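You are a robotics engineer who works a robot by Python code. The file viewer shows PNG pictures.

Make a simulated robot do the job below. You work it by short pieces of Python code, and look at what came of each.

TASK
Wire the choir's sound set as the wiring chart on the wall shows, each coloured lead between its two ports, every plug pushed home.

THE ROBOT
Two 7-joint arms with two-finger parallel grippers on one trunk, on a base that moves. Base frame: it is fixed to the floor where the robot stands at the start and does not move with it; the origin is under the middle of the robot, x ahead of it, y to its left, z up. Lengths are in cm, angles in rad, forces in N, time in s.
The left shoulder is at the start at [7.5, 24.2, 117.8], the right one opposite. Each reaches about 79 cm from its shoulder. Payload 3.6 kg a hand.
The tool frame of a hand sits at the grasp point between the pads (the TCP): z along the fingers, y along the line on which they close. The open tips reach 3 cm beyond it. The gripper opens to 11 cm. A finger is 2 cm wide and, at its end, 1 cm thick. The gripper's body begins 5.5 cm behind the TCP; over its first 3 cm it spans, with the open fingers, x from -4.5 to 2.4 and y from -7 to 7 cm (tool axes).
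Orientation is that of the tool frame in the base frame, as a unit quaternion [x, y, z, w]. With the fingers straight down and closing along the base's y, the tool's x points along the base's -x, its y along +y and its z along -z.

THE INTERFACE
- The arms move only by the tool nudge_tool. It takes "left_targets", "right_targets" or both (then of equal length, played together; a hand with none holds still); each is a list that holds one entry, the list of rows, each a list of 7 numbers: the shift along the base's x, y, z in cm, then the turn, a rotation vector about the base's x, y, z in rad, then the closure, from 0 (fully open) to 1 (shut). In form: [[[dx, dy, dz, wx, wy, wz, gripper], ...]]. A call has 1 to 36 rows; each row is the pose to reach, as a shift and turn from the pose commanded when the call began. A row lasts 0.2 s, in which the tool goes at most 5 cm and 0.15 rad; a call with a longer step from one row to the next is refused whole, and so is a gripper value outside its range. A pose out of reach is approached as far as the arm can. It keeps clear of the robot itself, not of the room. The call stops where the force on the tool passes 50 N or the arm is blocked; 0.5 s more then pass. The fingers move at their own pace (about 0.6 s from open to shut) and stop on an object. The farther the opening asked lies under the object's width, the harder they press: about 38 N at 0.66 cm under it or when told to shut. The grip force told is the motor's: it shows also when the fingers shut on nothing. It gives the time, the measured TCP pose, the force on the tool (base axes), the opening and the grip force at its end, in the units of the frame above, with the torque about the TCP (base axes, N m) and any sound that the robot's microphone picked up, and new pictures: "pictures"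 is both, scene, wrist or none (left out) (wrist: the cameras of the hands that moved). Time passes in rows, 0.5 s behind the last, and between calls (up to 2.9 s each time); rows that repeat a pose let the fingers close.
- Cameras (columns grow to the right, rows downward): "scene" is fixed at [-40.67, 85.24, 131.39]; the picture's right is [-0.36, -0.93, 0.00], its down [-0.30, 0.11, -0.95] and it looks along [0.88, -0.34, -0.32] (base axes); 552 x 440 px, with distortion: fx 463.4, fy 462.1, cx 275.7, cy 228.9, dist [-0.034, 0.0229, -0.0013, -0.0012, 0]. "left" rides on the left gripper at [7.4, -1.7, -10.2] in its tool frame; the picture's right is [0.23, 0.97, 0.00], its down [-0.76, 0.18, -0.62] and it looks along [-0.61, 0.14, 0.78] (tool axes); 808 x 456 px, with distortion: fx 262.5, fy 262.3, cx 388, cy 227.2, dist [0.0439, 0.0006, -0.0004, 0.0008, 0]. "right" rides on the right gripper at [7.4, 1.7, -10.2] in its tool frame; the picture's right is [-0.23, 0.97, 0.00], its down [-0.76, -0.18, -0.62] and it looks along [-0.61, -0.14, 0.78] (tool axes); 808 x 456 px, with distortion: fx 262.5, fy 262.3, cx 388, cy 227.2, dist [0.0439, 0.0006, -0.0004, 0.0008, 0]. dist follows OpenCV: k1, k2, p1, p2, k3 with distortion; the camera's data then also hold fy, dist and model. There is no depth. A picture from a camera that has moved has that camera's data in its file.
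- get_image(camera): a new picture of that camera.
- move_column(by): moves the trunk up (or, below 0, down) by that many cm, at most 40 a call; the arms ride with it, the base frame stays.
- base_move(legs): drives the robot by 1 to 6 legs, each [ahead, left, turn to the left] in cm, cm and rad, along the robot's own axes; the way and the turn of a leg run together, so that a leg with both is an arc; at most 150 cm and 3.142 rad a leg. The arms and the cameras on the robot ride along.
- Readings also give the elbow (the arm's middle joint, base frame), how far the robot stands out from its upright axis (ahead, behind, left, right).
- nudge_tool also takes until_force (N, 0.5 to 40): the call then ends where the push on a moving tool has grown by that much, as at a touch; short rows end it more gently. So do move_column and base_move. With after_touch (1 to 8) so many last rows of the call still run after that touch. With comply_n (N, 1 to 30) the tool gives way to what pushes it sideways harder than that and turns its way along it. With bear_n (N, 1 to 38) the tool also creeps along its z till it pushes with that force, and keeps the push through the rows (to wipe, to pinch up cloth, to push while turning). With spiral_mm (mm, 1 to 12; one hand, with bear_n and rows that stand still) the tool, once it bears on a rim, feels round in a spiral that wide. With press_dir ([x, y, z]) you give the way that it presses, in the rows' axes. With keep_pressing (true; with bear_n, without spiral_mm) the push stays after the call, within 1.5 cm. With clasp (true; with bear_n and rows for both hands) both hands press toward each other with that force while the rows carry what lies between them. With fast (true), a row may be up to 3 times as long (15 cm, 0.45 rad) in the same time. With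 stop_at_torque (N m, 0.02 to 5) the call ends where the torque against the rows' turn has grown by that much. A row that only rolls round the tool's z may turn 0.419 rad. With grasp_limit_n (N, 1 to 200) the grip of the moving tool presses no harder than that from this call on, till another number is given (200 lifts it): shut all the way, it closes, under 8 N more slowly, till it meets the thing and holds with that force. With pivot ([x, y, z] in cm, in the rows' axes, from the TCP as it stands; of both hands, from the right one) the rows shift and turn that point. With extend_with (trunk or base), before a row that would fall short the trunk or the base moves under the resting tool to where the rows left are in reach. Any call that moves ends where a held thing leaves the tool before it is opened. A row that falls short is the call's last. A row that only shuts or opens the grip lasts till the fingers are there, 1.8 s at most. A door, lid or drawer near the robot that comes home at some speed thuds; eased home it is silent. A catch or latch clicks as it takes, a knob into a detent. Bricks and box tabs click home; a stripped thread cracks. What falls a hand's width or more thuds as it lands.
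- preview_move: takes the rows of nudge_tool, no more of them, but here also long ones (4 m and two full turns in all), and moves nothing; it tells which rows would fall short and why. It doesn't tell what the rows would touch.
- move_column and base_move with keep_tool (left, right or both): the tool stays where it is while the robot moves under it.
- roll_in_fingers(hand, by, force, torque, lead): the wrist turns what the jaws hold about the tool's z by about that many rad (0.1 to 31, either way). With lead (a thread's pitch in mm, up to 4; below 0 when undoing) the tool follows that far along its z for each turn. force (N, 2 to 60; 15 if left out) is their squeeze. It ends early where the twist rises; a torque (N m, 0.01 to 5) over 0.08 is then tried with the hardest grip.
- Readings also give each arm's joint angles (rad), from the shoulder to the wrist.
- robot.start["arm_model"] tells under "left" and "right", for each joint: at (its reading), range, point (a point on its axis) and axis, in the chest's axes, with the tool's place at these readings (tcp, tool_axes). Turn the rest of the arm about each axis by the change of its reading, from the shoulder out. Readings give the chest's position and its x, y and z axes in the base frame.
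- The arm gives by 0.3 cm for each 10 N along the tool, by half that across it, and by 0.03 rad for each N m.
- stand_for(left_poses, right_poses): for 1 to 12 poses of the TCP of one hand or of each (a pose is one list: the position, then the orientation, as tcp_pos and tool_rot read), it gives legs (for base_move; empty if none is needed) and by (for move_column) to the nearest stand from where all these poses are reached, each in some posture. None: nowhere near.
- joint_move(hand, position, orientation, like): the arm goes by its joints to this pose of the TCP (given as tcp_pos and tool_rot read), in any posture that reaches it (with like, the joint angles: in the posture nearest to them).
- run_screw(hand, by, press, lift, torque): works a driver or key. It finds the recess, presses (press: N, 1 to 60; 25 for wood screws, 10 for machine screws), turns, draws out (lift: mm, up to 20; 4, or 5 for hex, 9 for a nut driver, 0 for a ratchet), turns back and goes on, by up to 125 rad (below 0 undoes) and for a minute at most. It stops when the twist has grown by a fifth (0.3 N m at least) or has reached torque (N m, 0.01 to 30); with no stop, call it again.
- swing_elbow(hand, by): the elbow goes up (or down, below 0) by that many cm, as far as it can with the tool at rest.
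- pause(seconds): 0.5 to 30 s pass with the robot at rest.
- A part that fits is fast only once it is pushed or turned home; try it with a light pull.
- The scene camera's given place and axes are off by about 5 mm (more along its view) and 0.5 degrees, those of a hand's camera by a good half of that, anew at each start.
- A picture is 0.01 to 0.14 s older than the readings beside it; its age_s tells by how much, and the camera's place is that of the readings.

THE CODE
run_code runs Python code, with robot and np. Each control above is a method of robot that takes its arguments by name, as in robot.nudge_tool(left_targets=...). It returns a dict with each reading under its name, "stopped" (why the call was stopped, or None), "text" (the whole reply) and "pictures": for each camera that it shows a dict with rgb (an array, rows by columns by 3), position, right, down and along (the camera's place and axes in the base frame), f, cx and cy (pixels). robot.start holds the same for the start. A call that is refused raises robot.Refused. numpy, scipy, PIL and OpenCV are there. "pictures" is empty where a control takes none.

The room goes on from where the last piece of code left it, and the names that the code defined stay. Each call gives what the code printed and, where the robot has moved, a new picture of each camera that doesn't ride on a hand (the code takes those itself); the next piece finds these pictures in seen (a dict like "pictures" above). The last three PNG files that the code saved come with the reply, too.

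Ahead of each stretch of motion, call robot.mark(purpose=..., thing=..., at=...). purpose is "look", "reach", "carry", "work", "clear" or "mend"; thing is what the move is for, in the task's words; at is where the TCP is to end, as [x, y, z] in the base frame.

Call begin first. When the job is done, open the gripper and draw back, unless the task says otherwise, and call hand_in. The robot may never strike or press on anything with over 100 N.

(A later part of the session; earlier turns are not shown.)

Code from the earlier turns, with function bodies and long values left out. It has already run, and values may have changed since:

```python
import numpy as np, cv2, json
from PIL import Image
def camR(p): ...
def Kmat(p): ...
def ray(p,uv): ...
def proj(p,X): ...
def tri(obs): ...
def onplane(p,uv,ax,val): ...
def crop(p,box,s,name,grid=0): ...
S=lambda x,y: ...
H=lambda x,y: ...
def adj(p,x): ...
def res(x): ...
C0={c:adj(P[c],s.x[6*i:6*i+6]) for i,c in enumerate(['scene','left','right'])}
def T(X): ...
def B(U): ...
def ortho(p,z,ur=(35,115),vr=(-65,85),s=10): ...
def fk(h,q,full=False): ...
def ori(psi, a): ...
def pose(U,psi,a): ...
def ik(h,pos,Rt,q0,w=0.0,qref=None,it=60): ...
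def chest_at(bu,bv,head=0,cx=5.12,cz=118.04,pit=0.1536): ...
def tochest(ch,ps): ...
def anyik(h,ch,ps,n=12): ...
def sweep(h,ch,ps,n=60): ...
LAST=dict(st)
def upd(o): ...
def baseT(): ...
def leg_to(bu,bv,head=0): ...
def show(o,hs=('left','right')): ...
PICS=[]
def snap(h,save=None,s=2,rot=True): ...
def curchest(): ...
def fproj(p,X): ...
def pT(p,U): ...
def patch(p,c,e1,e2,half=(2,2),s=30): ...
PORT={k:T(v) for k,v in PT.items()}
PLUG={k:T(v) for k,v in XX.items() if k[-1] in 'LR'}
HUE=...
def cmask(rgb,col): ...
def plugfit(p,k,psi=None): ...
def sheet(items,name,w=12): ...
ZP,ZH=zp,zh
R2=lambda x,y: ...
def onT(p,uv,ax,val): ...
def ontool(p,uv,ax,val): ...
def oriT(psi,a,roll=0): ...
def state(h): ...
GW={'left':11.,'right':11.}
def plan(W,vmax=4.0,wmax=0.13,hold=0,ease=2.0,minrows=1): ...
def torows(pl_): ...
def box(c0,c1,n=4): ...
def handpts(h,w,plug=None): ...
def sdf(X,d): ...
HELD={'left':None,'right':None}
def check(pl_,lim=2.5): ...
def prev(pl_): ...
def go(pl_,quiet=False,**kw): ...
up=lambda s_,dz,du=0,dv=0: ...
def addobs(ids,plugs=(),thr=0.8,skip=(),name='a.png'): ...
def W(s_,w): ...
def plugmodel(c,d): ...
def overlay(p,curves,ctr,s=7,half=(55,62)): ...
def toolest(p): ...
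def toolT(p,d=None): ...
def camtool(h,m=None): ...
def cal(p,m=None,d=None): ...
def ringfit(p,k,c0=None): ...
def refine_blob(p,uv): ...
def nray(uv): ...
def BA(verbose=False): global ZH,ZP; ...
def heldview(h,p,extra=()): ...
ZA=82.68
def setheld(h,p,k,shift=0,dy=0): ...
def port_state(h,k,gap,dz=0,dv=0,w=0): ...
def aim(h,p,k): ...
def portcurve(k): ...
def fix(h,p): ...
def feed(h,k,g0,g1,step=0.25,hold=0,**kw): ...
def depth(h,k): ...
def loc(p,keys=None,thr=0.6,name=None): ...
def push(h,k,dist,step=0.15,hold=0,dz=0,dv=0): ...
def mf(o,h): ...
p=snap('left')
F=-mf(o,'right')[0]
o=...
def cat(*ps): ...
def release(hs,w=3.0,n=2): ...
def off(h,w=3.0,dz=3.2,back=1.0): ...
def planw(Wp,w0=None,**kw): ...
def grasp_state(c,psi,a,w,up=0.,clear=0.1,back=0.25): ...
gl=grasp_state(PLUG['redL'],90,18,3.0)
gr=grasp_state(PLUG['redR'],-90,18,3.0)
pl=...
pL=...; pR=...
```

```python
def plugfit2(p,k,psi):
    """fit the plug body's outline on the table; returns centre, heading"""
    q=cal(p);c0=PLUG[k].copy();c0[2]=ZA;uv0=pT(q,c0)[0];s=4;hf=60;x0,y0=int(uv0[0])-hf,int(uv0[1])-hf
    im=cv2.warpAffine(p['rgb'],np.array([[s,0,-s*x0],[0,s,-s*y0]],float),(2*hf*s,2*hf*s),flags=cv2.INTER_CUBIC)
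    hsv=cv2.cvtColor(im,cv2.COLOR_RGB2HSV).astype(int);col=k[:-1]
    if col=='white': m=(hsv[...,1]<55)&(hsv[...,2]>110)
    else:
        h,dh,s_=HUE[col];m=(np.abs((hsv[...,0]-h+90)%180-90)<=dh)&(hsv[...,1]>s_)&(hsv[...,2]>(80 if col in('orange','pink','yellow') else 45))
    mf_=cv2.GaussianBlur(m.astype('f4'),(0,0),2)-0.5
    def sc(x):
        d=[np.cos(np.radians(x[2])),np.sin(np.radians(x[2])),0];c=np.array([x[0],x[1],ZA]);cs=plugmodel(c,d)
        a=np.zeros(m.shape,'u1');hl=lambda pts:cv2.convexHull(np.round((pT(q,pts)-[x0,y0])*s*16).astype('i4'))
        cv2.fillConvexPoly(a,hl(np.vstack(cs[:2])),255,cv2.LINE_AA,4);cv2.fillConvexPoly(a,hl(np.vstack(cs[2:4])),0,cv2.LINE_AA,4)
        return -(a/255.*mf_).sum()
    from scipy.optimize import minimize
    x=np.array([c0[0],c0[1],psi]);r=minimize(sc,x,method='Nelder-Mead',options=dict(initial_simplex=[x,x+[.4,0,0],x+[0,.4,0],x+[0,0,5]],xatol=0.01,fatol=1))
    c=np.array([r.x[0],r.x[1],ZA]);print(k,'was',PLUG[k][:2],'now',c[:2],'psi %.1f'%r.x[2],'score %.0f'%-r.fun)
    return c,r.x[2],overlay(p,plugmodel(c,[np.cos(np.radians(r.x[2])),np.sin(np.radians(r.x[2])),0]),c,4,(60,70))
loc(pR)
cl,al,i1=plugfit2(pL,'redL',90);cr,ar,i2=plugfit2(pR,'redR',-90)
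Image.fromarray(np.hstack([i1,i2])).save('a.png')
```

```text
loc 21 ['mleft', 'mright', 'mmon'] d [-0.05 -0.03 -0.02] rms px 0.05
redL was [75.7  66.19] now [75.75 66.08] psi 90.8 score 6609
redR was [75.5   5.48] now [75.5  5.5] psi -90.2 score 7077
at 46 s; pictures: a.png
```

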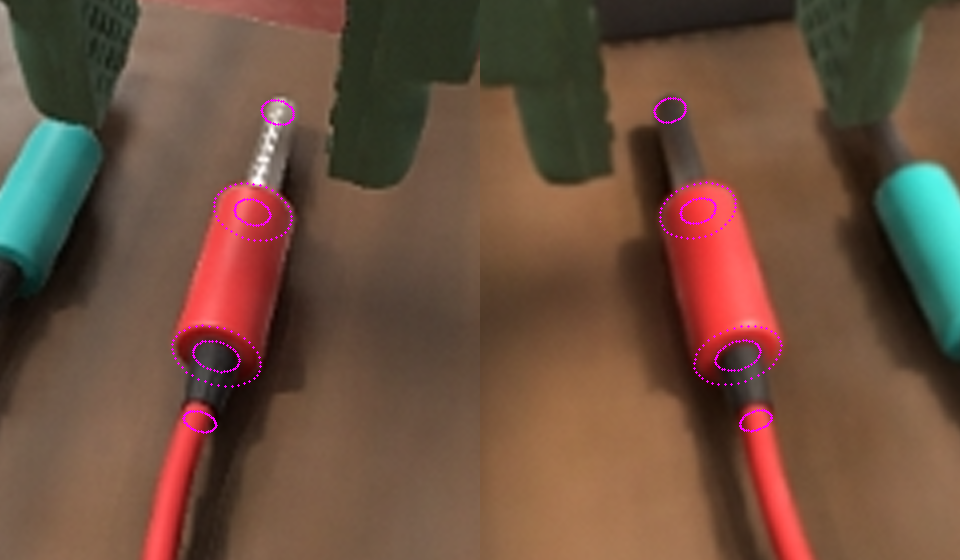

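```python
YOFF={'left':0.0,'right':-0.09}
def grip(spec,clear=0.1,back=0.35):
    # spec: hand -> (key, centre, psi, tilt, width)
    G={}
    for h,(k,c,psi,a,w) in spec.items():
        PLUG[k]=np.array([c[0],c[1],ZP]);y=np.radians(psi)
        G[h]=grasp_state(np.array(c)-YOFF[h]*np.array([-np.sin(y),np.cos(y),0]),psi,a,w,clear=clear,back=back)
    pa=plan({h:[up(g,2.0),g] for h,g in G.items()},vmax=1.2,ease=1.5,hold=1)
    pa=cat(pa,{h:np.array([W(g,w) for w in (0,0,0)]) for h,g in G.items()})
    check(pa);go(pa);out={}
    for h,(k,*_) in spec.items():
        p=snap(h);loc(p);fix(h,p);setheld(h,p,k,dy=YOFF[h]);out[h]=p
    Image.fromarray(np.hstack([heldview(h,p) for h,p in out.items()])).save('a.png');return out
fix('left',pL);fix('right',pR)
gp=grip({'left':('redL',cl,90.4,18,3.0),'right':('redR',cr,-90,18,3.0)})
sl,sr=state('left'),state('right')
tl,tr=port_state('left','sop',1.5),port_state('right','m3',1.5)
pl=plan({'left':[up(sl,5,0,-2),[77,54,95,50,18,0,0],up(tl,2,-1.5,1)+[0,0,0,6,0,0,0],tl],
          'right':[up(sr,5,0,1.5),[78,11,96,-50,18,0,0],up(tr,2.5,-1.5,0)+[0,0,0,-6,0,0,0],tr]})
prev(pl)
```

```text
rows 10 {('left', 'fing', 'table'): (0.1, 9), ('right', 'fing', 'table'): (0.1, 9), 'hands': (30.4, 9)}
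t 48.3 stopped: None
left T [75.87 64.82 85.41] psi,tilt,roll [90.45 17.99 -0.17] F [-0.28  0.12  1.  ] w 1.22 ff 37.7 q [ 1.78  0.68 -2.15  1.43 -2.12  1.5  -1.21] el [ 54.57  72.58 117.49]
right T [75.42  6.82 85.2 ] psi,tilt,roll [-89.95  18.26   0.34] F [-0.17 -0.14 -0.2 ] w 1.26 ff 37.5 q [ 1.77  0.48 -2.12  1.45 -2.12  1.57 -1.02] el [ 58.1   -5.67 117.37]
no rings
left (array([-0.38, -0.  ,  2.99]), array([-0.95,  0.  ,  0.31]))
loc 23 ['mleft', 'mright', 'mmon'] d [-0.02  0.01  0.  ] rms px 0.06
right (array([-0.45, -0.09,  2.81]), array([-0.95,  0.  ,  0.31]))
rows 18 {('left', 'fing', 'table'): (1.2, 0), ('left', 'plug', 'rcv'): (1.2, 17), ('left', 'plug', 'table'): (1.6, 0), ('right', 'fing', 'table'): (1.0, 0), ('right', 'plug', 'mix'): (1.2, 17), ('right', 'plug', 'table'): (1.6, 0), 'hands': (16.1, 10)}
every row is in reach
at 48 s; pictures: scene, a.png
```

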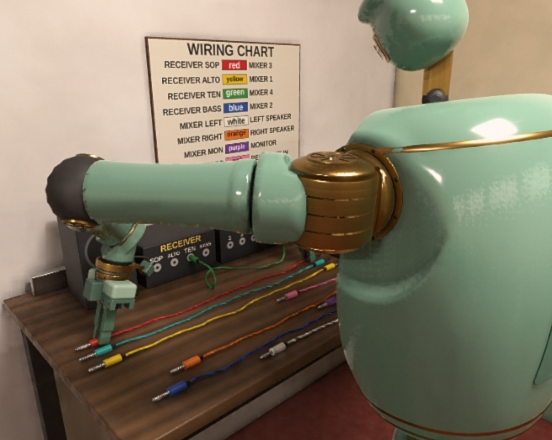

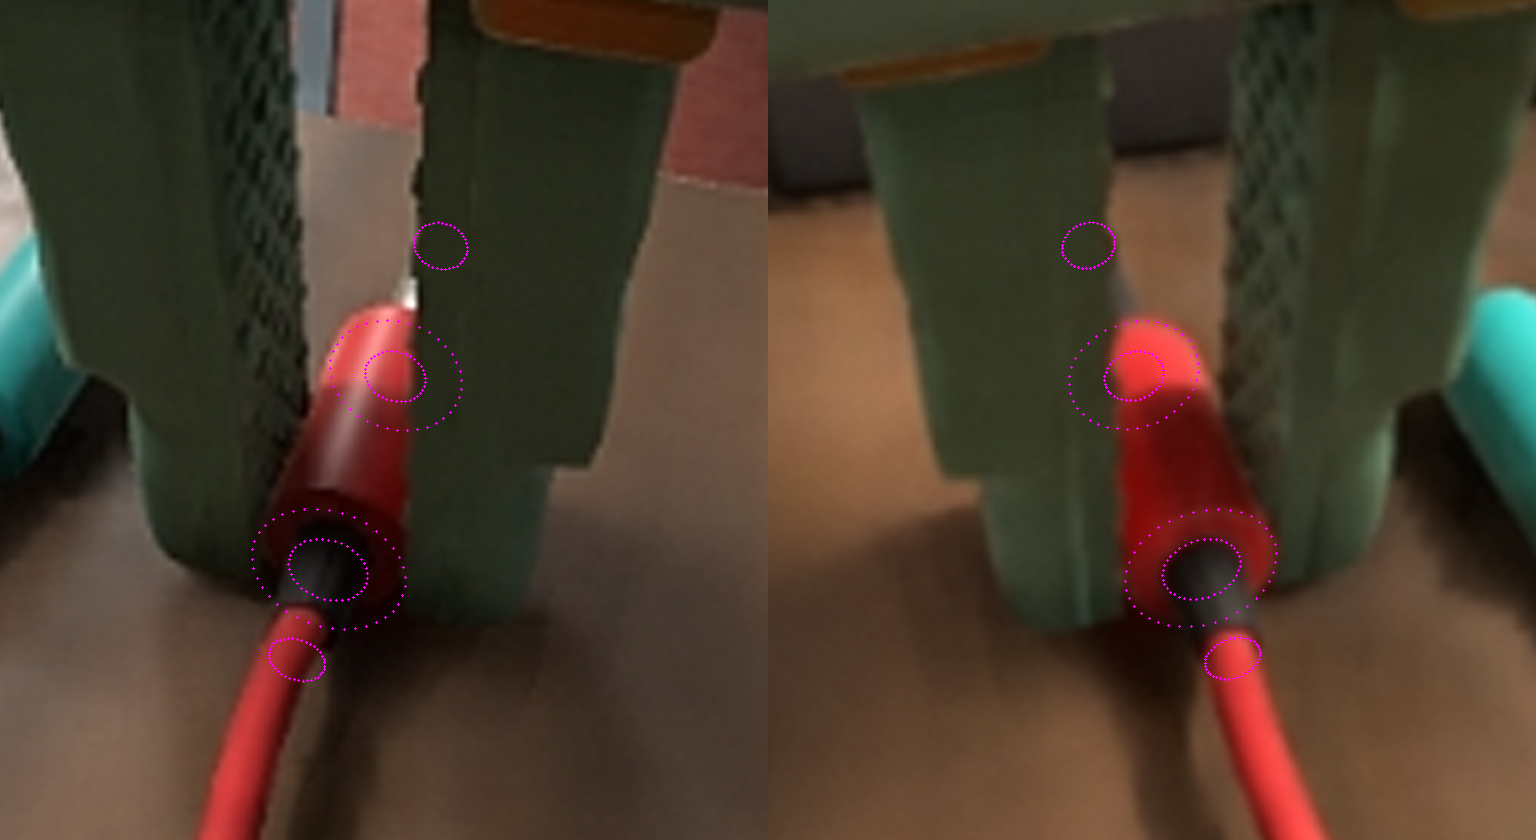

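```python
from scipy.optimize import minimize
def heldfit(h,p,col,apply=True):
    q=cal(p);t_,R_=toolT(p);c0,d0=HELD[h];tc,_=camtool(h);los=c0-tc;los[1]=0;los/=np.linalg.norm(los);pe=np.array([-los[2],0,los[0]])
    uv0=pT(q,t_+R_@c0)[0];s=5;hf=50;x0,y0=int(uv0[0])-hf,int(uv0[1])-hf
    im=cv2.warpAffine(p['rgb'],np.array([[s,0,-s*x0],[0,s,-s*y0]],float),(2*hf*s,2*hf*s),flags=cv2.INTER_CUBIC)
    hsv=cv2.cvtColor(im,cv2.COLOR_RGB2HSV).astype(int)
    if col=='white': m=(hsv[...,1]<60)&(hsv[...,2]>85)
    else:
        hh,dh,s_=HUE[col];m=(np.abs((hsv[...,0]-hh+90)%180-90)<=dh+2)&(hsv[...,1]>s_)&(hsv[...,2]>(60 if col in('orange','pink','yellow') else 35))
    w=cv2.GaussianBlur(m.astype('f4'),(0,0),2)-0.5
    hl=lambda pts:cv2.convexHull(np.round((pT(q,pts)-[x0,y0])*s*16).astype('i4'))
    sg=-1 if h=='left' else 1;oc=np.zeros(m.shape,'u1')
    cv2.fillConvexPoly(oc,hl(box((-1,sg*0.5+YOFF[h],-3),(1,sg*2,3))@R_.T+t_),255,8,4);w[oc>0]=0
    def sc(x):
        cs=plugmodel(t_+R_@(c0+pe*x[0]+[0,x[1],0]),R_@d0);a=np.zeros(m.shape,'u1')
        cv2.fillConvexPoly(a,hl(np.vstack(cs[:2])),255,cv2.LINE_AA,4);cv2.fillConvexPoly(a,hl(np.vstack(cs[2:4])),0,cv2.LINE_AA,4)
        return -(a/255.*w).sum()+2000*x[1]**2
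    r=minimize(sc,[0,0],method='Nelder-Mead',options=dict(initial_simplex=[[0,0],[.15,0],[0,.08]],xatol=0.005,fatol=1))
    print(h,'in-hand shift perp %.2f lat %.2f score %.0f'%(r.x[0],r.x[1],-r.fun))
    if apply: HELD[h]=(c0+pe*r.x[0]+[0,r.x[1]*0.5,0],d0)
for h in gp: heldfit(h,gp[h],'red')
tl,tr=port_state('left','sop',1.5),port_state('right','m3',1.5)
pl=plan({'left':[up(sl,5,0,-2),[77,54,95,50,18,0,0],up(tl,2,-1.5,1)+[0,0,0,6,0,0,0],tl],
          'right':[up(sr,5,0,1.5),[78,11,96,-50,18,0,0],up(tr,2.5,-1.5,0)+[0,0,0,-6,0,0,0],tr]})
robot.mark(purpose='carry',thing='red lead to RECEIVER SOP and MIXER 3',at=list(map(float,B(tl[:3]))))
go(pl)
def atport(h,k,col,fit=True,save=None):
    p=snap(h,save);loc(p);fix(h,p)
    if fit: heldfit(h,p,col)
    aim(h,p,k);return p
pL=atport('left','sop','red',save='a.png');pR=atport('right','m3','red',save='b.png')
Image.fromarray(np.hstack([heldview('left',pL,portcurve('sop')),heldview('right',pR,portcurve('m3'))])).save('c.png')
```

```text
left in-hand shift perp 0.25 lat -0.07 score 1570
right in-hand shift perp -0.01 lat -0.01 score 7076
t 52.6 stopped: None
left T [83.36 43.95 89.32] psi,tilt,roll [ 0.15 18.28 -0.23] F [-0.15  0.93  0.1 ] w 1.22 ff 38.1 q [ 1.81  0.36 -2.06  1.34 -1.99  1.14 -2.39] el [ 58.8   63.29 118.61]
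right T [83.42 13.05 89.59] psi,tilt,roll [-0.66 17.99 -0.39] F [-0.5  0.1 -1. ] w 1.25 ff 38.2 q [ 1.84  0.46 -2.09  1.4  -1.98  1.12 -2.4 ] el [ 58.53  -5.2  119.47]
loc 24 ['spkL', 'alto', 'bass'] d [-0.01  0.01  0.  ] rms px 0.04
left in-hand shift perp -0.08 lat 0.06 score 7225
left sop gap 1.55  left 0.07  up 0.14 yaw 0.17 pitch 0.25
loc 25 ['bass', 'm1', 'm2', 'mleft', 'mright', 'mmon', 'mrec', 'mtape'] d [-0.15  0.01 -0.03] rms px 0.08
right in-hand shift perp 0.03 lat -0.01 score 7070
right m3 gap 1.63  left 0.05  up -0.03 yaw -0.60 pitch -0.24
at 53 s; pictures: scene, a.png, b.png, c.png
```

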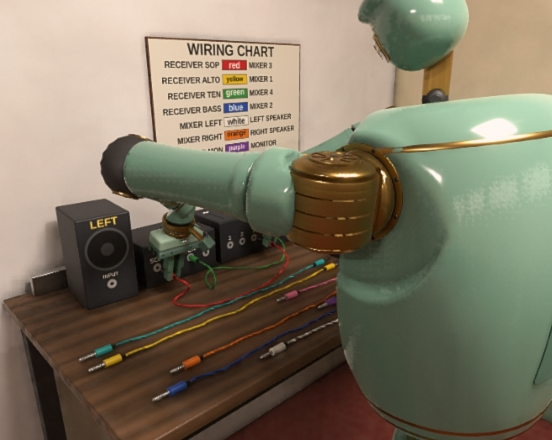

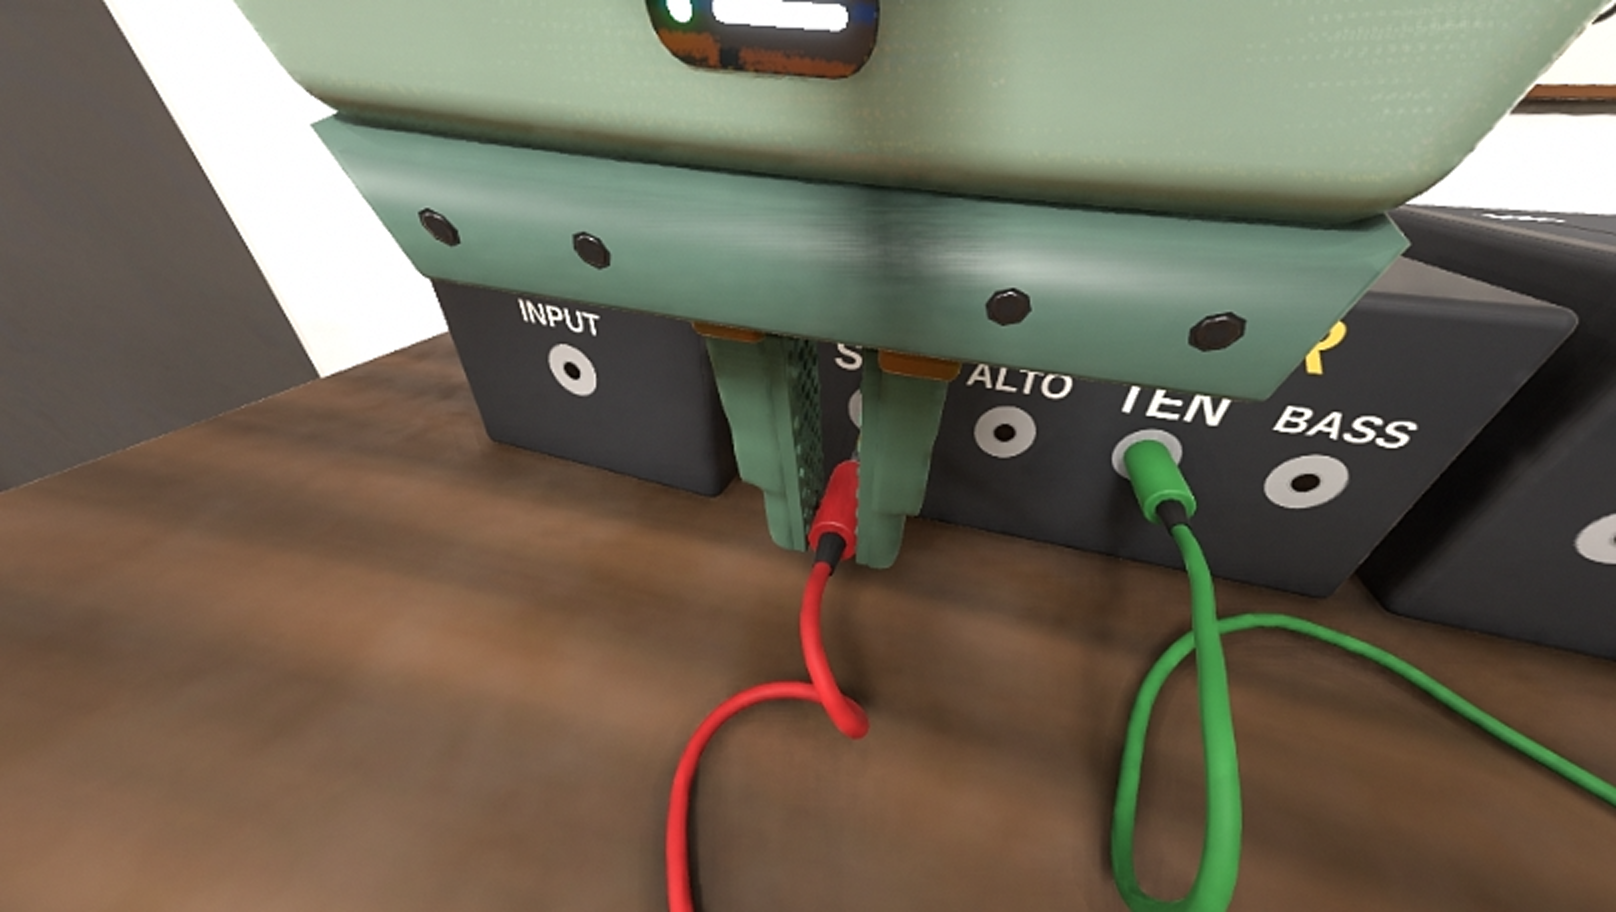

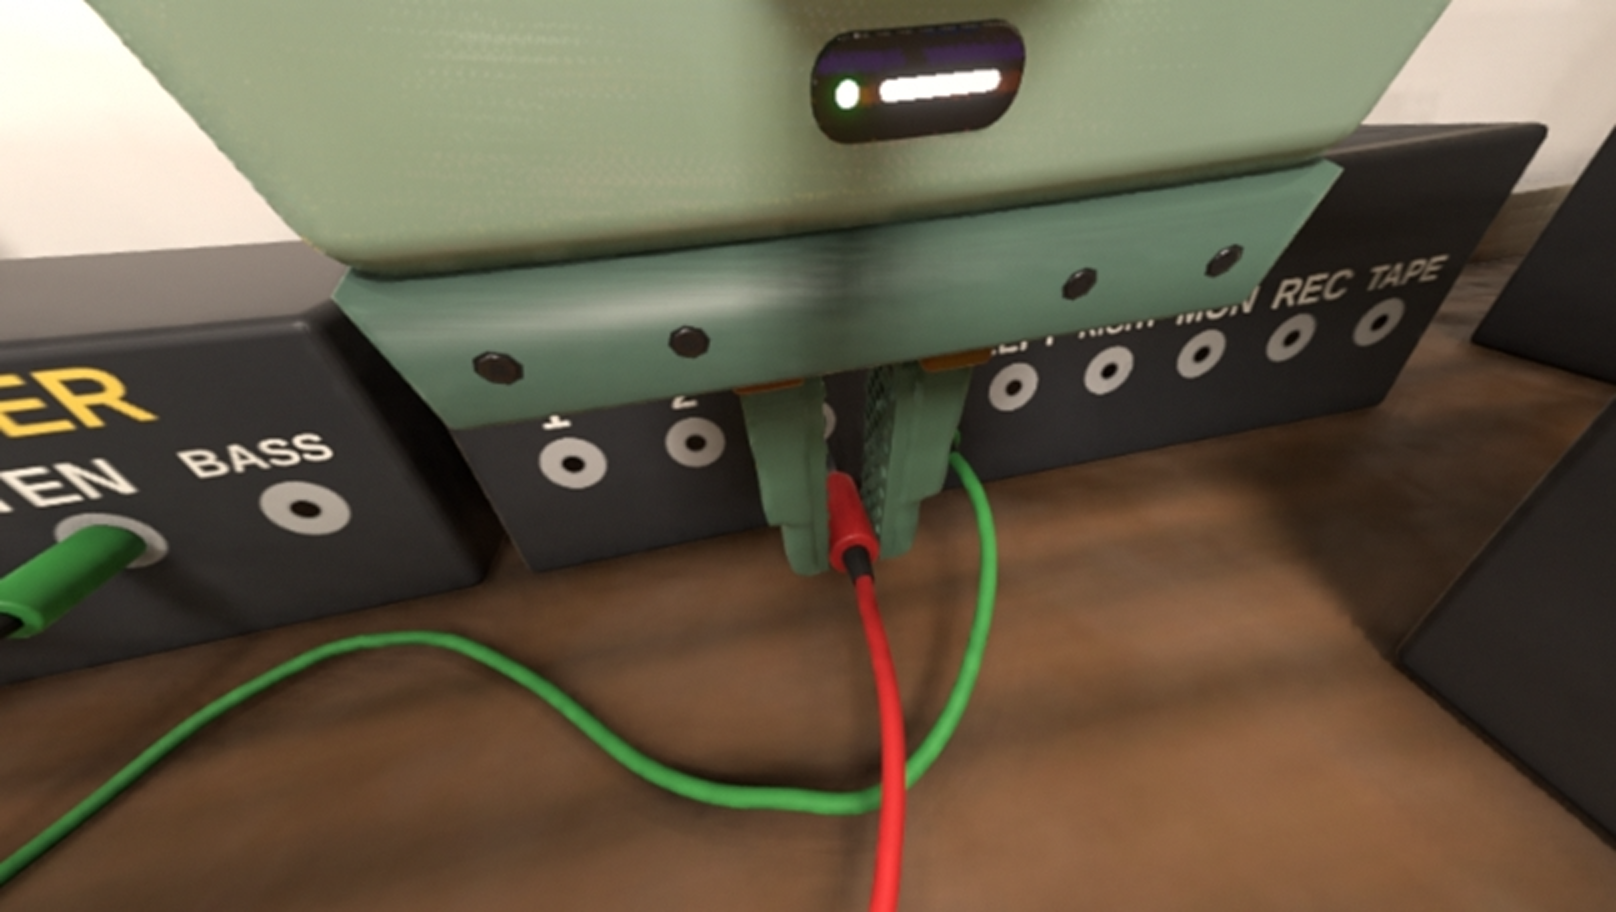

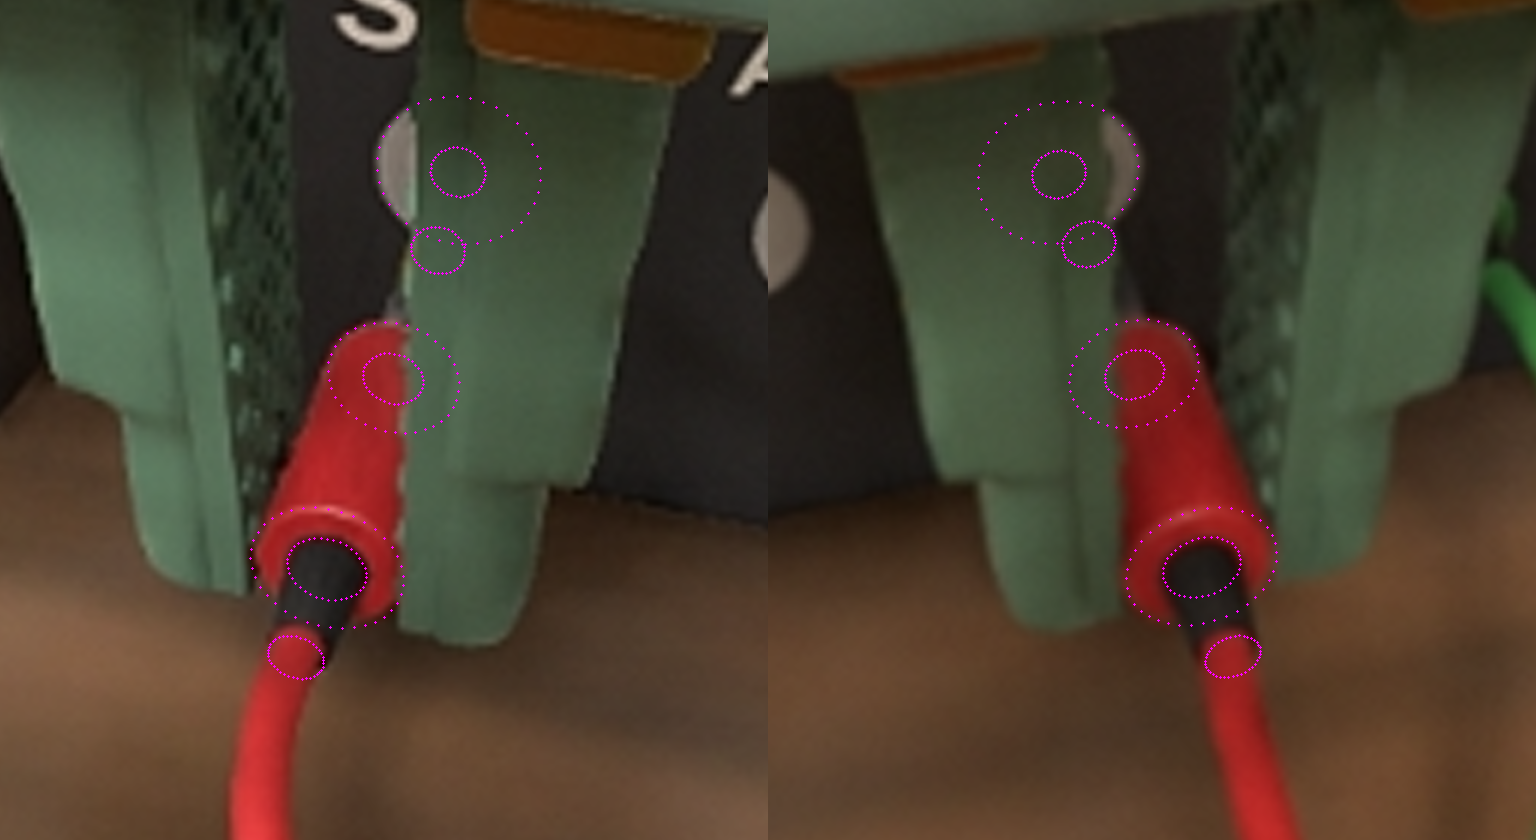

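```python
def insert(spec,col,depth_=3.55,lim=17):
    pl={h:feed(h,k,0.7,-depth_,0.25,hold=2) for h,k in spec.items()}
    robot.mark(purpose='work',thing=col+' plug into '+' and '.join(NAME[k] for k in spec.values()),at=list(map(float,B(next(iter(pl.values()))[-1][:3]))))
    o=go(pl,until_force=lim);ok=o['stopped'] is None;F={};D={}
    for h,k in spec.items():
        F[h]=-mf(o,h)[0];p=snap(h);loc(p);fix(h,p);aim(h,p,k);D[h]=depth(h,k)[0];ok&=D[h]>2.7
    print('push',F,'depth',D)
    if ok:
        o=go({h:push(h,k,-(F[h]+3)/26,(F[h]+3)/26/2+1e-6,hold=2) for h,k in spec.items()},quiet=True);print('pull',{h:mf(o,h) for h in spec})
    ims=[]
    for h,k in spec.items():
        p=snap(h);loc(p);fix(h,p);aim(h,p,k);heldfit(h,p,col,False);ims.append(heldview(h,p,portcurve(k)))
    Image.fromarray(np.hstack(ims)).save('c.png');return ok
NAME={'sop':'RECEIVER SOP','alto':'RECEIVER ALTO','ten':'RECEIVER TEN','bass':'RECEIVER BASS','m1':'MIXER 1','m2':'MIXER 2','m3':'MIXER 3','m4':'MIXER 4','mleft':'MIXER LEFT','mright':'MIXER RIGHT','mmon':'MIXER MON','mrec':'MIXER REC','mtape':'MIXER TAPE','recin':'RECORDER IN','recout':'RECORDER OUT','spkL':'LEFT SPEAKER','spkR':'RIGHT SPEAKER','mon':'MONITOR'}
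print(insert({'left':'sop','right':'m3'},'red'))
```

```text
t 57.1 stopped: None
left T [87.75 44.17 89.71] psi,tilt,roll [-0.07 17.17  0.15] F [-15.16   1.66   0.9 ] w 1.22 ff 37.7 q [ 1.75  0.24 -2.02  1.   -1.85  1.18 -2.66] el [ 59.7   59.5  116.84]
right T [87.85 13.03 89.56] psi,tilt,roll [-0.06 17.39  0.11] F [-13.26  -0.77  -2.6 ] w 1.25 ff 38.3 q [ 1.77  0.35 -2.04  1.07 -1.84  1.13 -2.67] el [ 59.49  -2.09 117.15]
heard snap, snap
loc 26 ['spkL', 'alto', 'bass'] d [ 0.07 -0.14 -0.04] rms px 0.16
left sop gap -2.86  left 0.02  up -0.03 yaw 0.15 pitch -0.83
loc 27 ['bass', 'm1', 'm2', 'mleft', 'mright', 'mmon', 'mrec', 'mtape'] d [-0.05 -0.03 -0.09] rms px 0.07
right m3 gap -2.97  left 0.00  up 0.05 yaw 0.21 pitch -0.80
push {'left': np.float64(14.55217910153443), 'right': np.float64(13.426039615129744)} depth {'left': np.float64(2.8622729063120556), 'right': np.float64(2.96687742675367)}
pull {'left': array([-3.05, -0.35,  1.2 ]), 'right': array([-1.5 ,  0.02, -2.19])}
loc 28 ['spkL', 'alto', 'bass'] d [ 0.07 -0.14 -0.01] rms px 0.16
left sop gap -2.87  left 0.02  up -0.05 yaw 0.04 pitch -0.30
left in-hand shift perp -0.03 lat 0.00 score 6956
loc 29 ['bass', 'm1', 'm2', 'mleft', 'mright', 'mmon', 'mrec', 'mtape'] d [-0.05 -0.06 -0.04] rms px 0.07
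right m3 gap -2.97  left -0.00  up 0.04 yaw 0.24 pitch -0.19
right in-hand shift perp -0.06 lat -0.00 score 7092
True
at 58 s; pictures: scene, c.png
```

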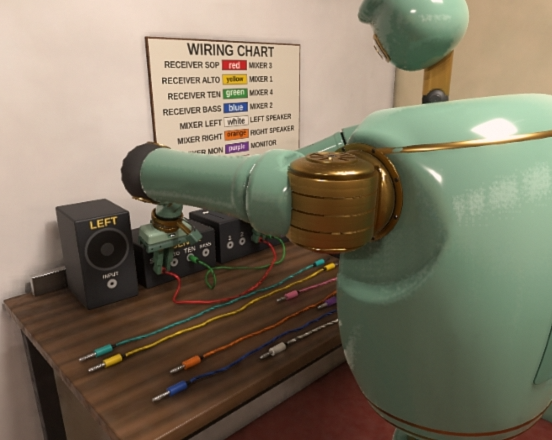

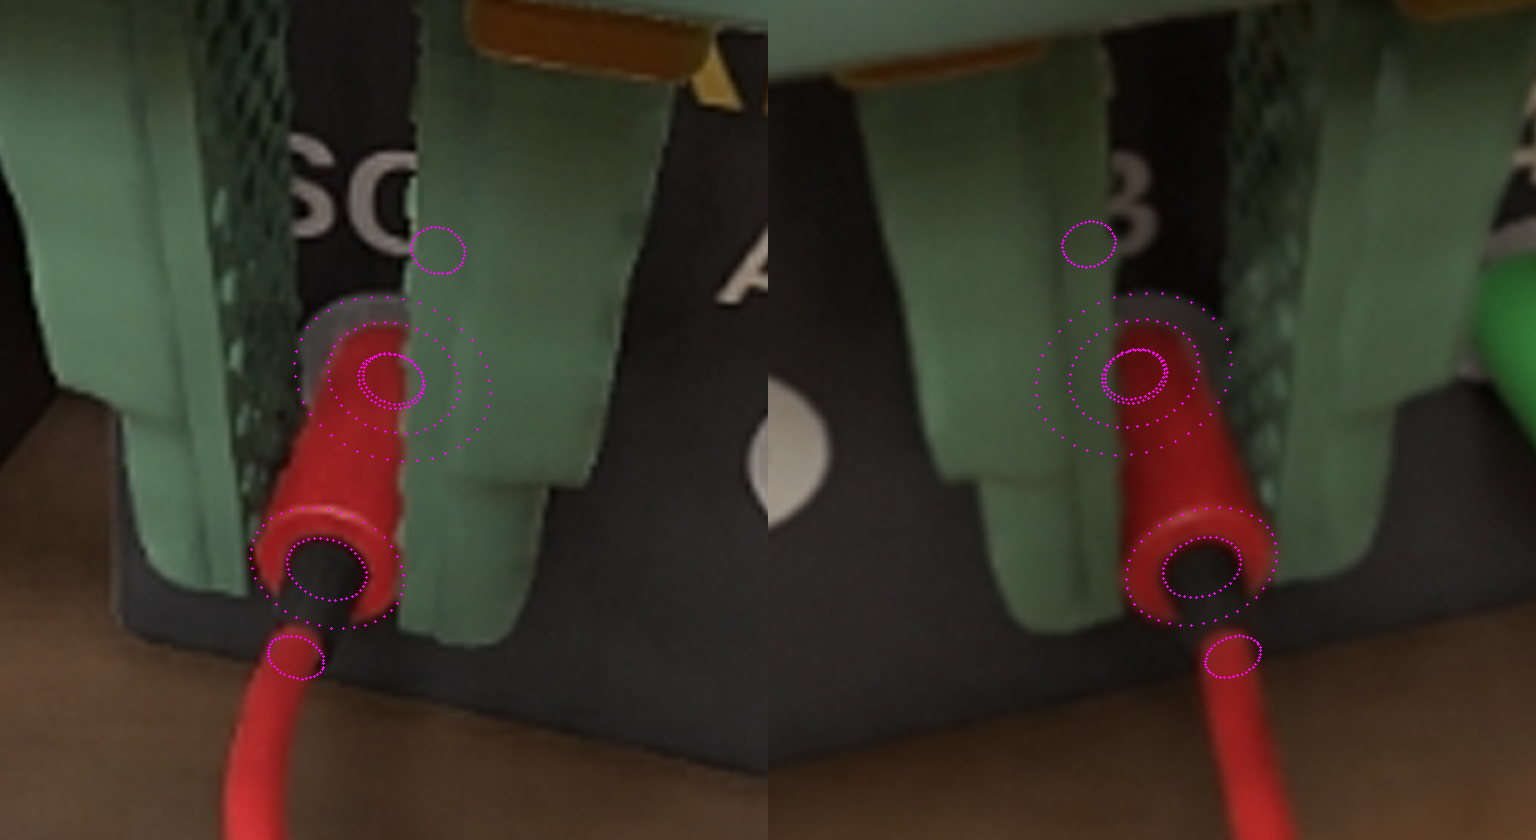

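```python
print(T(LAST['left_force']),T(LAST['right_force']))
o_,d_=ray(C0['scene'],S(1130,1030));print('room corner on floor',T(o_-d_*o_[2]/d_[2]))
o_,d_=ray(C0['scene'],S(1650,1185));print('right wall on floor',T(o_-d_*o_[2]/d_[2]))
HELD['left']=HELD['right']=None
gl=grasp_state(PLUG['orangeL'],90,18,3.0);gr=grasp_state(PLUG['orangeR'],-90,25,2.6)
dv=baseT()[0][1]-14.5
pl=cat(release(['left','right']),planw({'left':[off('left'),[76,54,98,35,18,0,3],up(gl,11,0,dv)],'right':[off('right'),[76,5,100,-35,21,0,3],up(gr,11,0,dv)]},{'left':3,'right':3}))
prev(pl)
```

```text
[-3.32  0.11  1.5 ] [-2.03 -0.44 -2.7 ]
room corner on floor [108.87 -84.91   0.  ]
right wall on floor [  32.64 -103.87    0.  ]
rows 20 {('left', 'body', 'spkL'): (-0.0, 2), ('left', 'wrist', 'spkL'): (2.4, 0), ('left', 'fing', 'rcv'): (0.9, 1), ('right', 'body', 'mix'): (1.8, 1), ('right', 'fing', 'mix'): (0.6, 1), ('right', 'fing', 'rec'): (2.1, 16), 'hands': (18.8, 0)}
every row is in reach
at 58 s; pictures: scene
```

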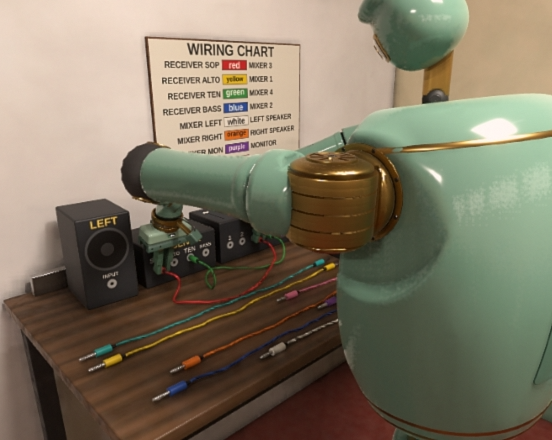

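```python
pl=cat(release(['left','right']),planw({'left':[up(off('left',back=2.5),0,0,-0.4),[76,51,98,30,18,0,3],up(gl,11,0,dv)],'right':[off('right',back=1.5),[76,7,101,-35,21,0,3],up(gr,12,0,dv)]},{'left':3,'right':3}))
if 'every row' in prev(pl):
    robot.mark(purpose='reach',thing='orange lead, both plugs',at=list(map(float,B(gl[:3]))))
    go(pl)
    o=upd(robot.base_move(legs=[leg_to(21.5,14.5)]));show(o);print(baseT())
    pL=snap('left','a.png');pR=snap('right','b.png')
```

```text
rows 21 {('left', 'body', 'spkL'): (-0.0, 1), ('left', 'wrist', 'spkL'): (2.4, 0), ('left', 'fing', 'rcv'): (0.9, 1), ('right', 'body', 'mix'): (1.8, 1), ('right', 'fing', 'mix'): (0.6, 1), 'hands': (18.4, 3)}
every row is in reach
t 63.1 stopped: None
left T [57.38 71.67 96.19] psi,tilt,roll [90.25 18.23 -0.27] F [0.33 0.51 0.5 ] w 3.03 ff 0.1 q [ 2.26  1.4  -2.25  2.28 -2.48  1.99 -1.37] el [ 35.98  84.74 119.46]
right T [ 57.31 -10.68  97.21] psi,tilt,roll [-89.91  24.86   0.08] F [-0.06 -0.41  0.3 ] w 2.6 ff 0.1 q [ 2.32  1.34 -2.33  2.32 -2.58  2.12 -1.35] el [ 38.3  -23.76 120.5 ]
t 65.2 stopped: None
left T [57.63 55.93 96.11] psi,tilt,roll [90.01 18.2  -0.39] F [0.58 0.08 0.4 ] w 3.03 ff 0.1 q [ 2.26  1.4  -2.25  2.28 -2.48  1.99 -1.37] el [ 36.26  69.15 119.65]
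right T [ 57.29 -26.34  97.31] psi,tilt,roll [-90.23  25.18   0.09] F [-0.03  0.45 -0.1 ] w 2.6 ff 0.1 q [ 2.32  1.34 -2.33  2.32 -2.58  2.12 -1.35] el [ 38.56 -39.3  120.83]
(array([21.58, 14.45]), np.float64(0.0050829552516215015))
at 65 s; pictures: scene, a.png, b.png
```

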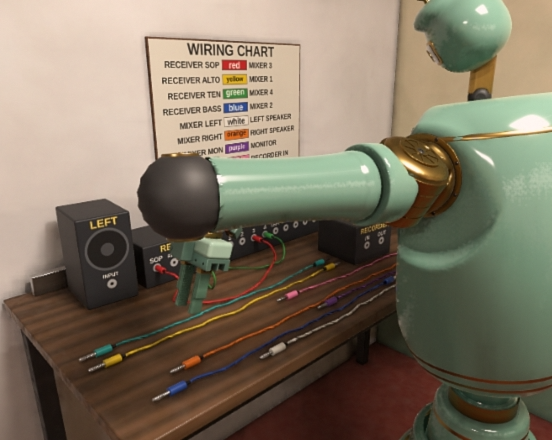

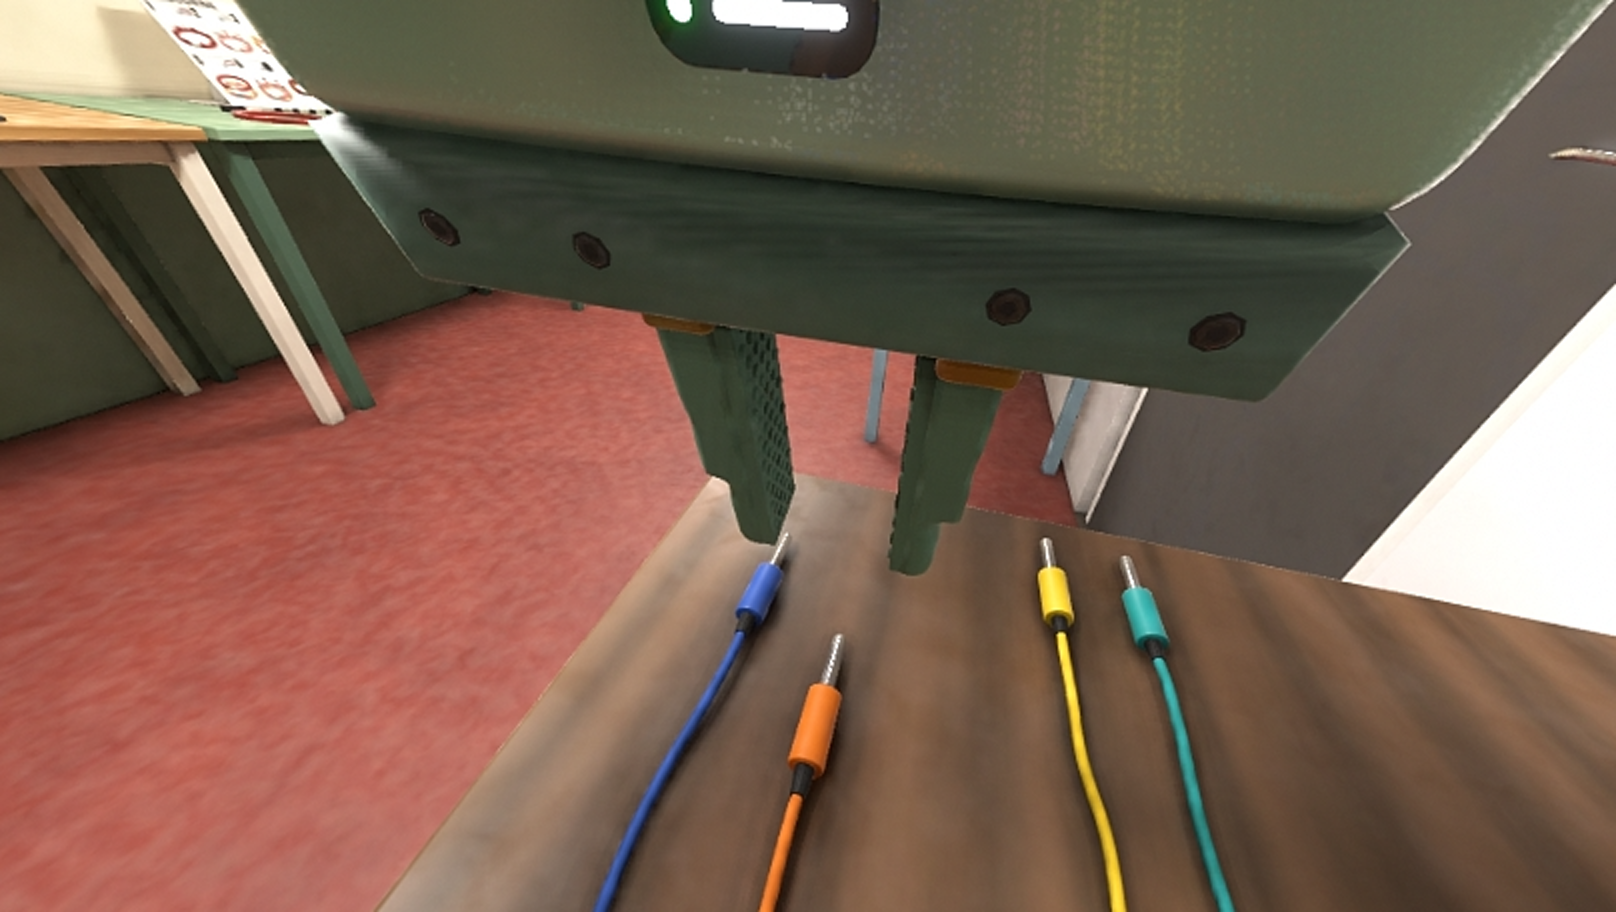

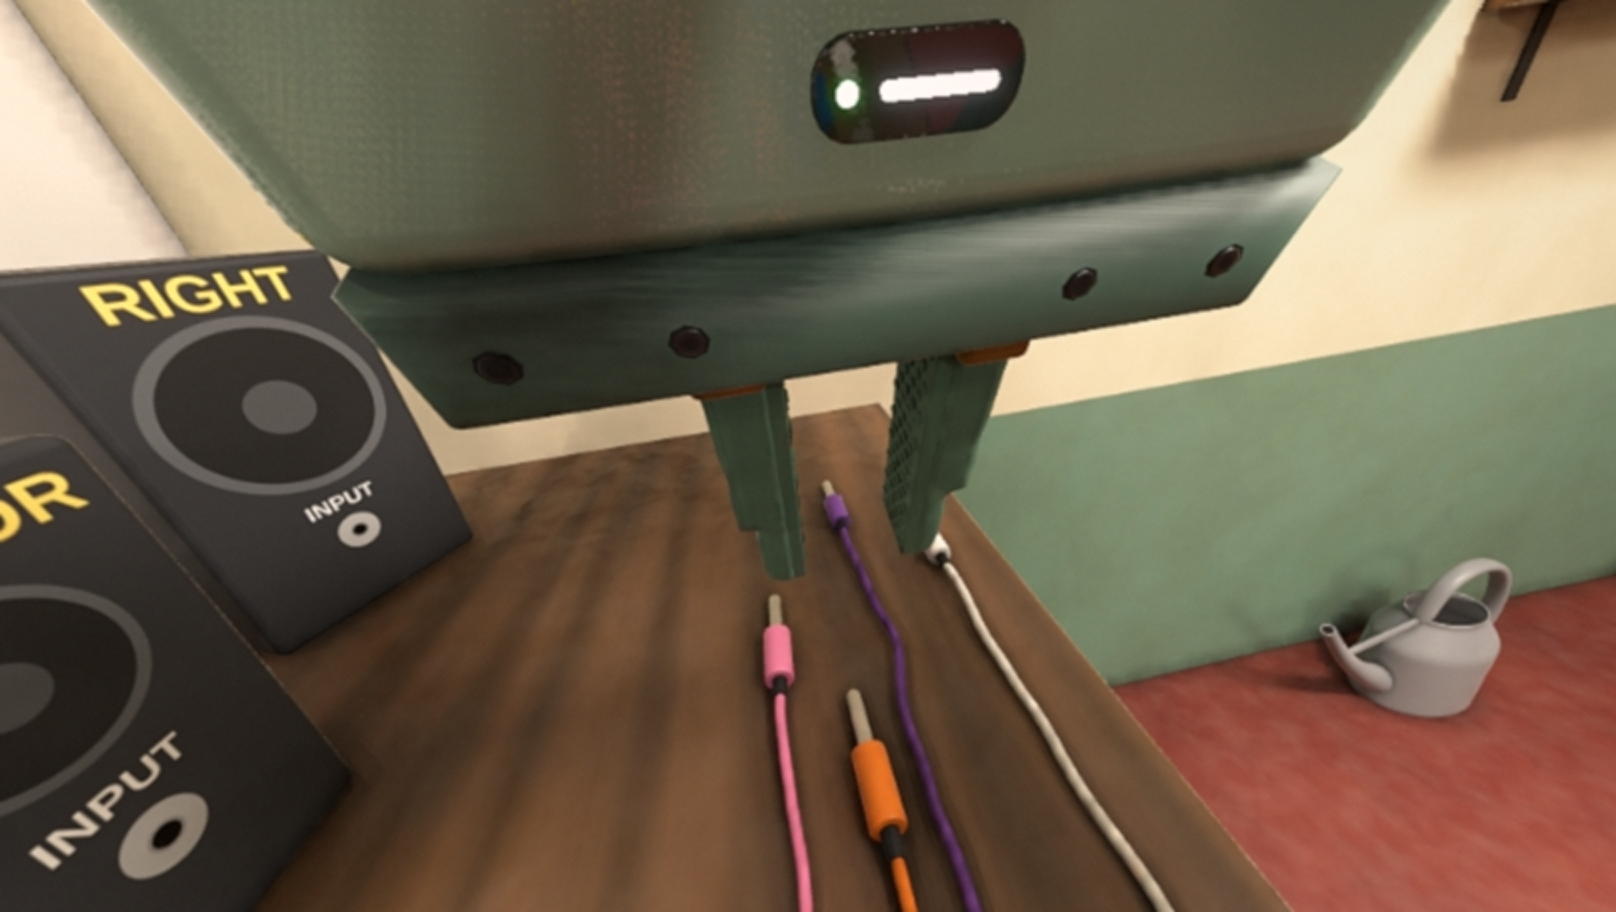

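```python
for nm,uv in [('can base',(1430,712)),('can L',(1360,690)),('wall foot',(1120,686)),('wall foot2',(1610,577))]: print(nm,onT(pR,R2(*uv),2,0))
a,b=onT(pR,R2(283,653),2,82.0),onT(pR,R2(472,537),2,82.0);print('spkR',a,b,np.degrees(np.arctan2(-(a-b)[0],(a-b)[1])))
a,b=onT(pR,R2(262,910),2,82.0),onT(pR,R2(353,775),2,82.0);print('mon',a,b,np.degrees(np.arctan2(-(a-b)[0],(a-b)[1])))
print('ports',onT(pR,R2(359,529),2,ZH),onT(pR,R2(163,836),2,ZH),PORT['spkR'],PORT['mon'])
print('mon top FR',[onT(pR,R2(62,436),2,z) for z in (96,97,98)])
for z in [96,97,98]: print('mon top from pic3',z,[onT(PICS[3],R2(*u),2,z) for u in [(1348,234),(1442,227),(1588,312),(1468,317)]])
print('mon bottom pic3',[onT(PICS[3],R2(*u),2,82) for u in [(1244,357),(1420,436)]])
cl,al,i1=plugfit2(pL,'orangeL',90);cr,ar,i2=plugfit2(pR,'orangeR',-90)
Image.fromarray(np.hstack([i1,i2])).save('a.png')
Image.fromarray(ortho(cal(pR),82.3,(50,64),(-40,-20),60)).save('b.png')
```

```text
can base [-58.48 -65.8    0.  ]
can L [-51.93 -72.44  -0.  ]
wall foot [ -8.27 -84.88  -0.  ]
wall foot2 [-131.92  -84.41    0.  ]
spkR [ 88.49 -45.57  82.  ] [ 82.35 -55.36  82.  ] -32.07355906854738
mon [ 79.46 -30.45  82.  ] [ 79.44 -35.34  82.  ] -0.3289794519115477
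ports [ 84.89 -49.99  86.96] [ 79.6  -30.33  86.96] [ 85.07 -50.45  86.96] [ 79.54 -30.34  86.97]
mon top FR [array([ 90.97, -46.83,  96.  ]), array([ 86.78, -42.65,  97.  ]), array([ 82.59, -38.47,  98.  ])]
mon top from pic3 96 [array([ 98.38, -33.09,  96.  ]), array([ 96.95, -43.  ,  96.  ]), array([ 81.5, -41.3,  96. ]), array([ 83.38, -31.56,  96.  ])]
mon top from pic3 97 [array([ 97.04, -31.01,  97.  ]), array([ 95.65, -40.61,  97.  ]), array([ 80.68, -38.97,  97.  ]), array([ 82.5 , -29.53,  97.  ])]
mon top from pic3 98 [array([ 95.69, -28.93,  98.  ]), array([ 94.36, -38.23,  98.  ]), array([ 79.86, -36.64,  98.  ]), array([ 81.63, -27.49,  98.  ])]
mon bottom pic3 [array([ 95.43, -27.99,  82.  ]), array([ 79.68, -36.87,  82.  ])]
orangeL was [57.33 57.07] now [57.41 56.98] psi 90.0 score 5620
orangeR was [ 57.16 -27.87] now [ 57.11 -27.72] psi -90.3 score 6319
at 65 s; pictures: a.png, b.png
```

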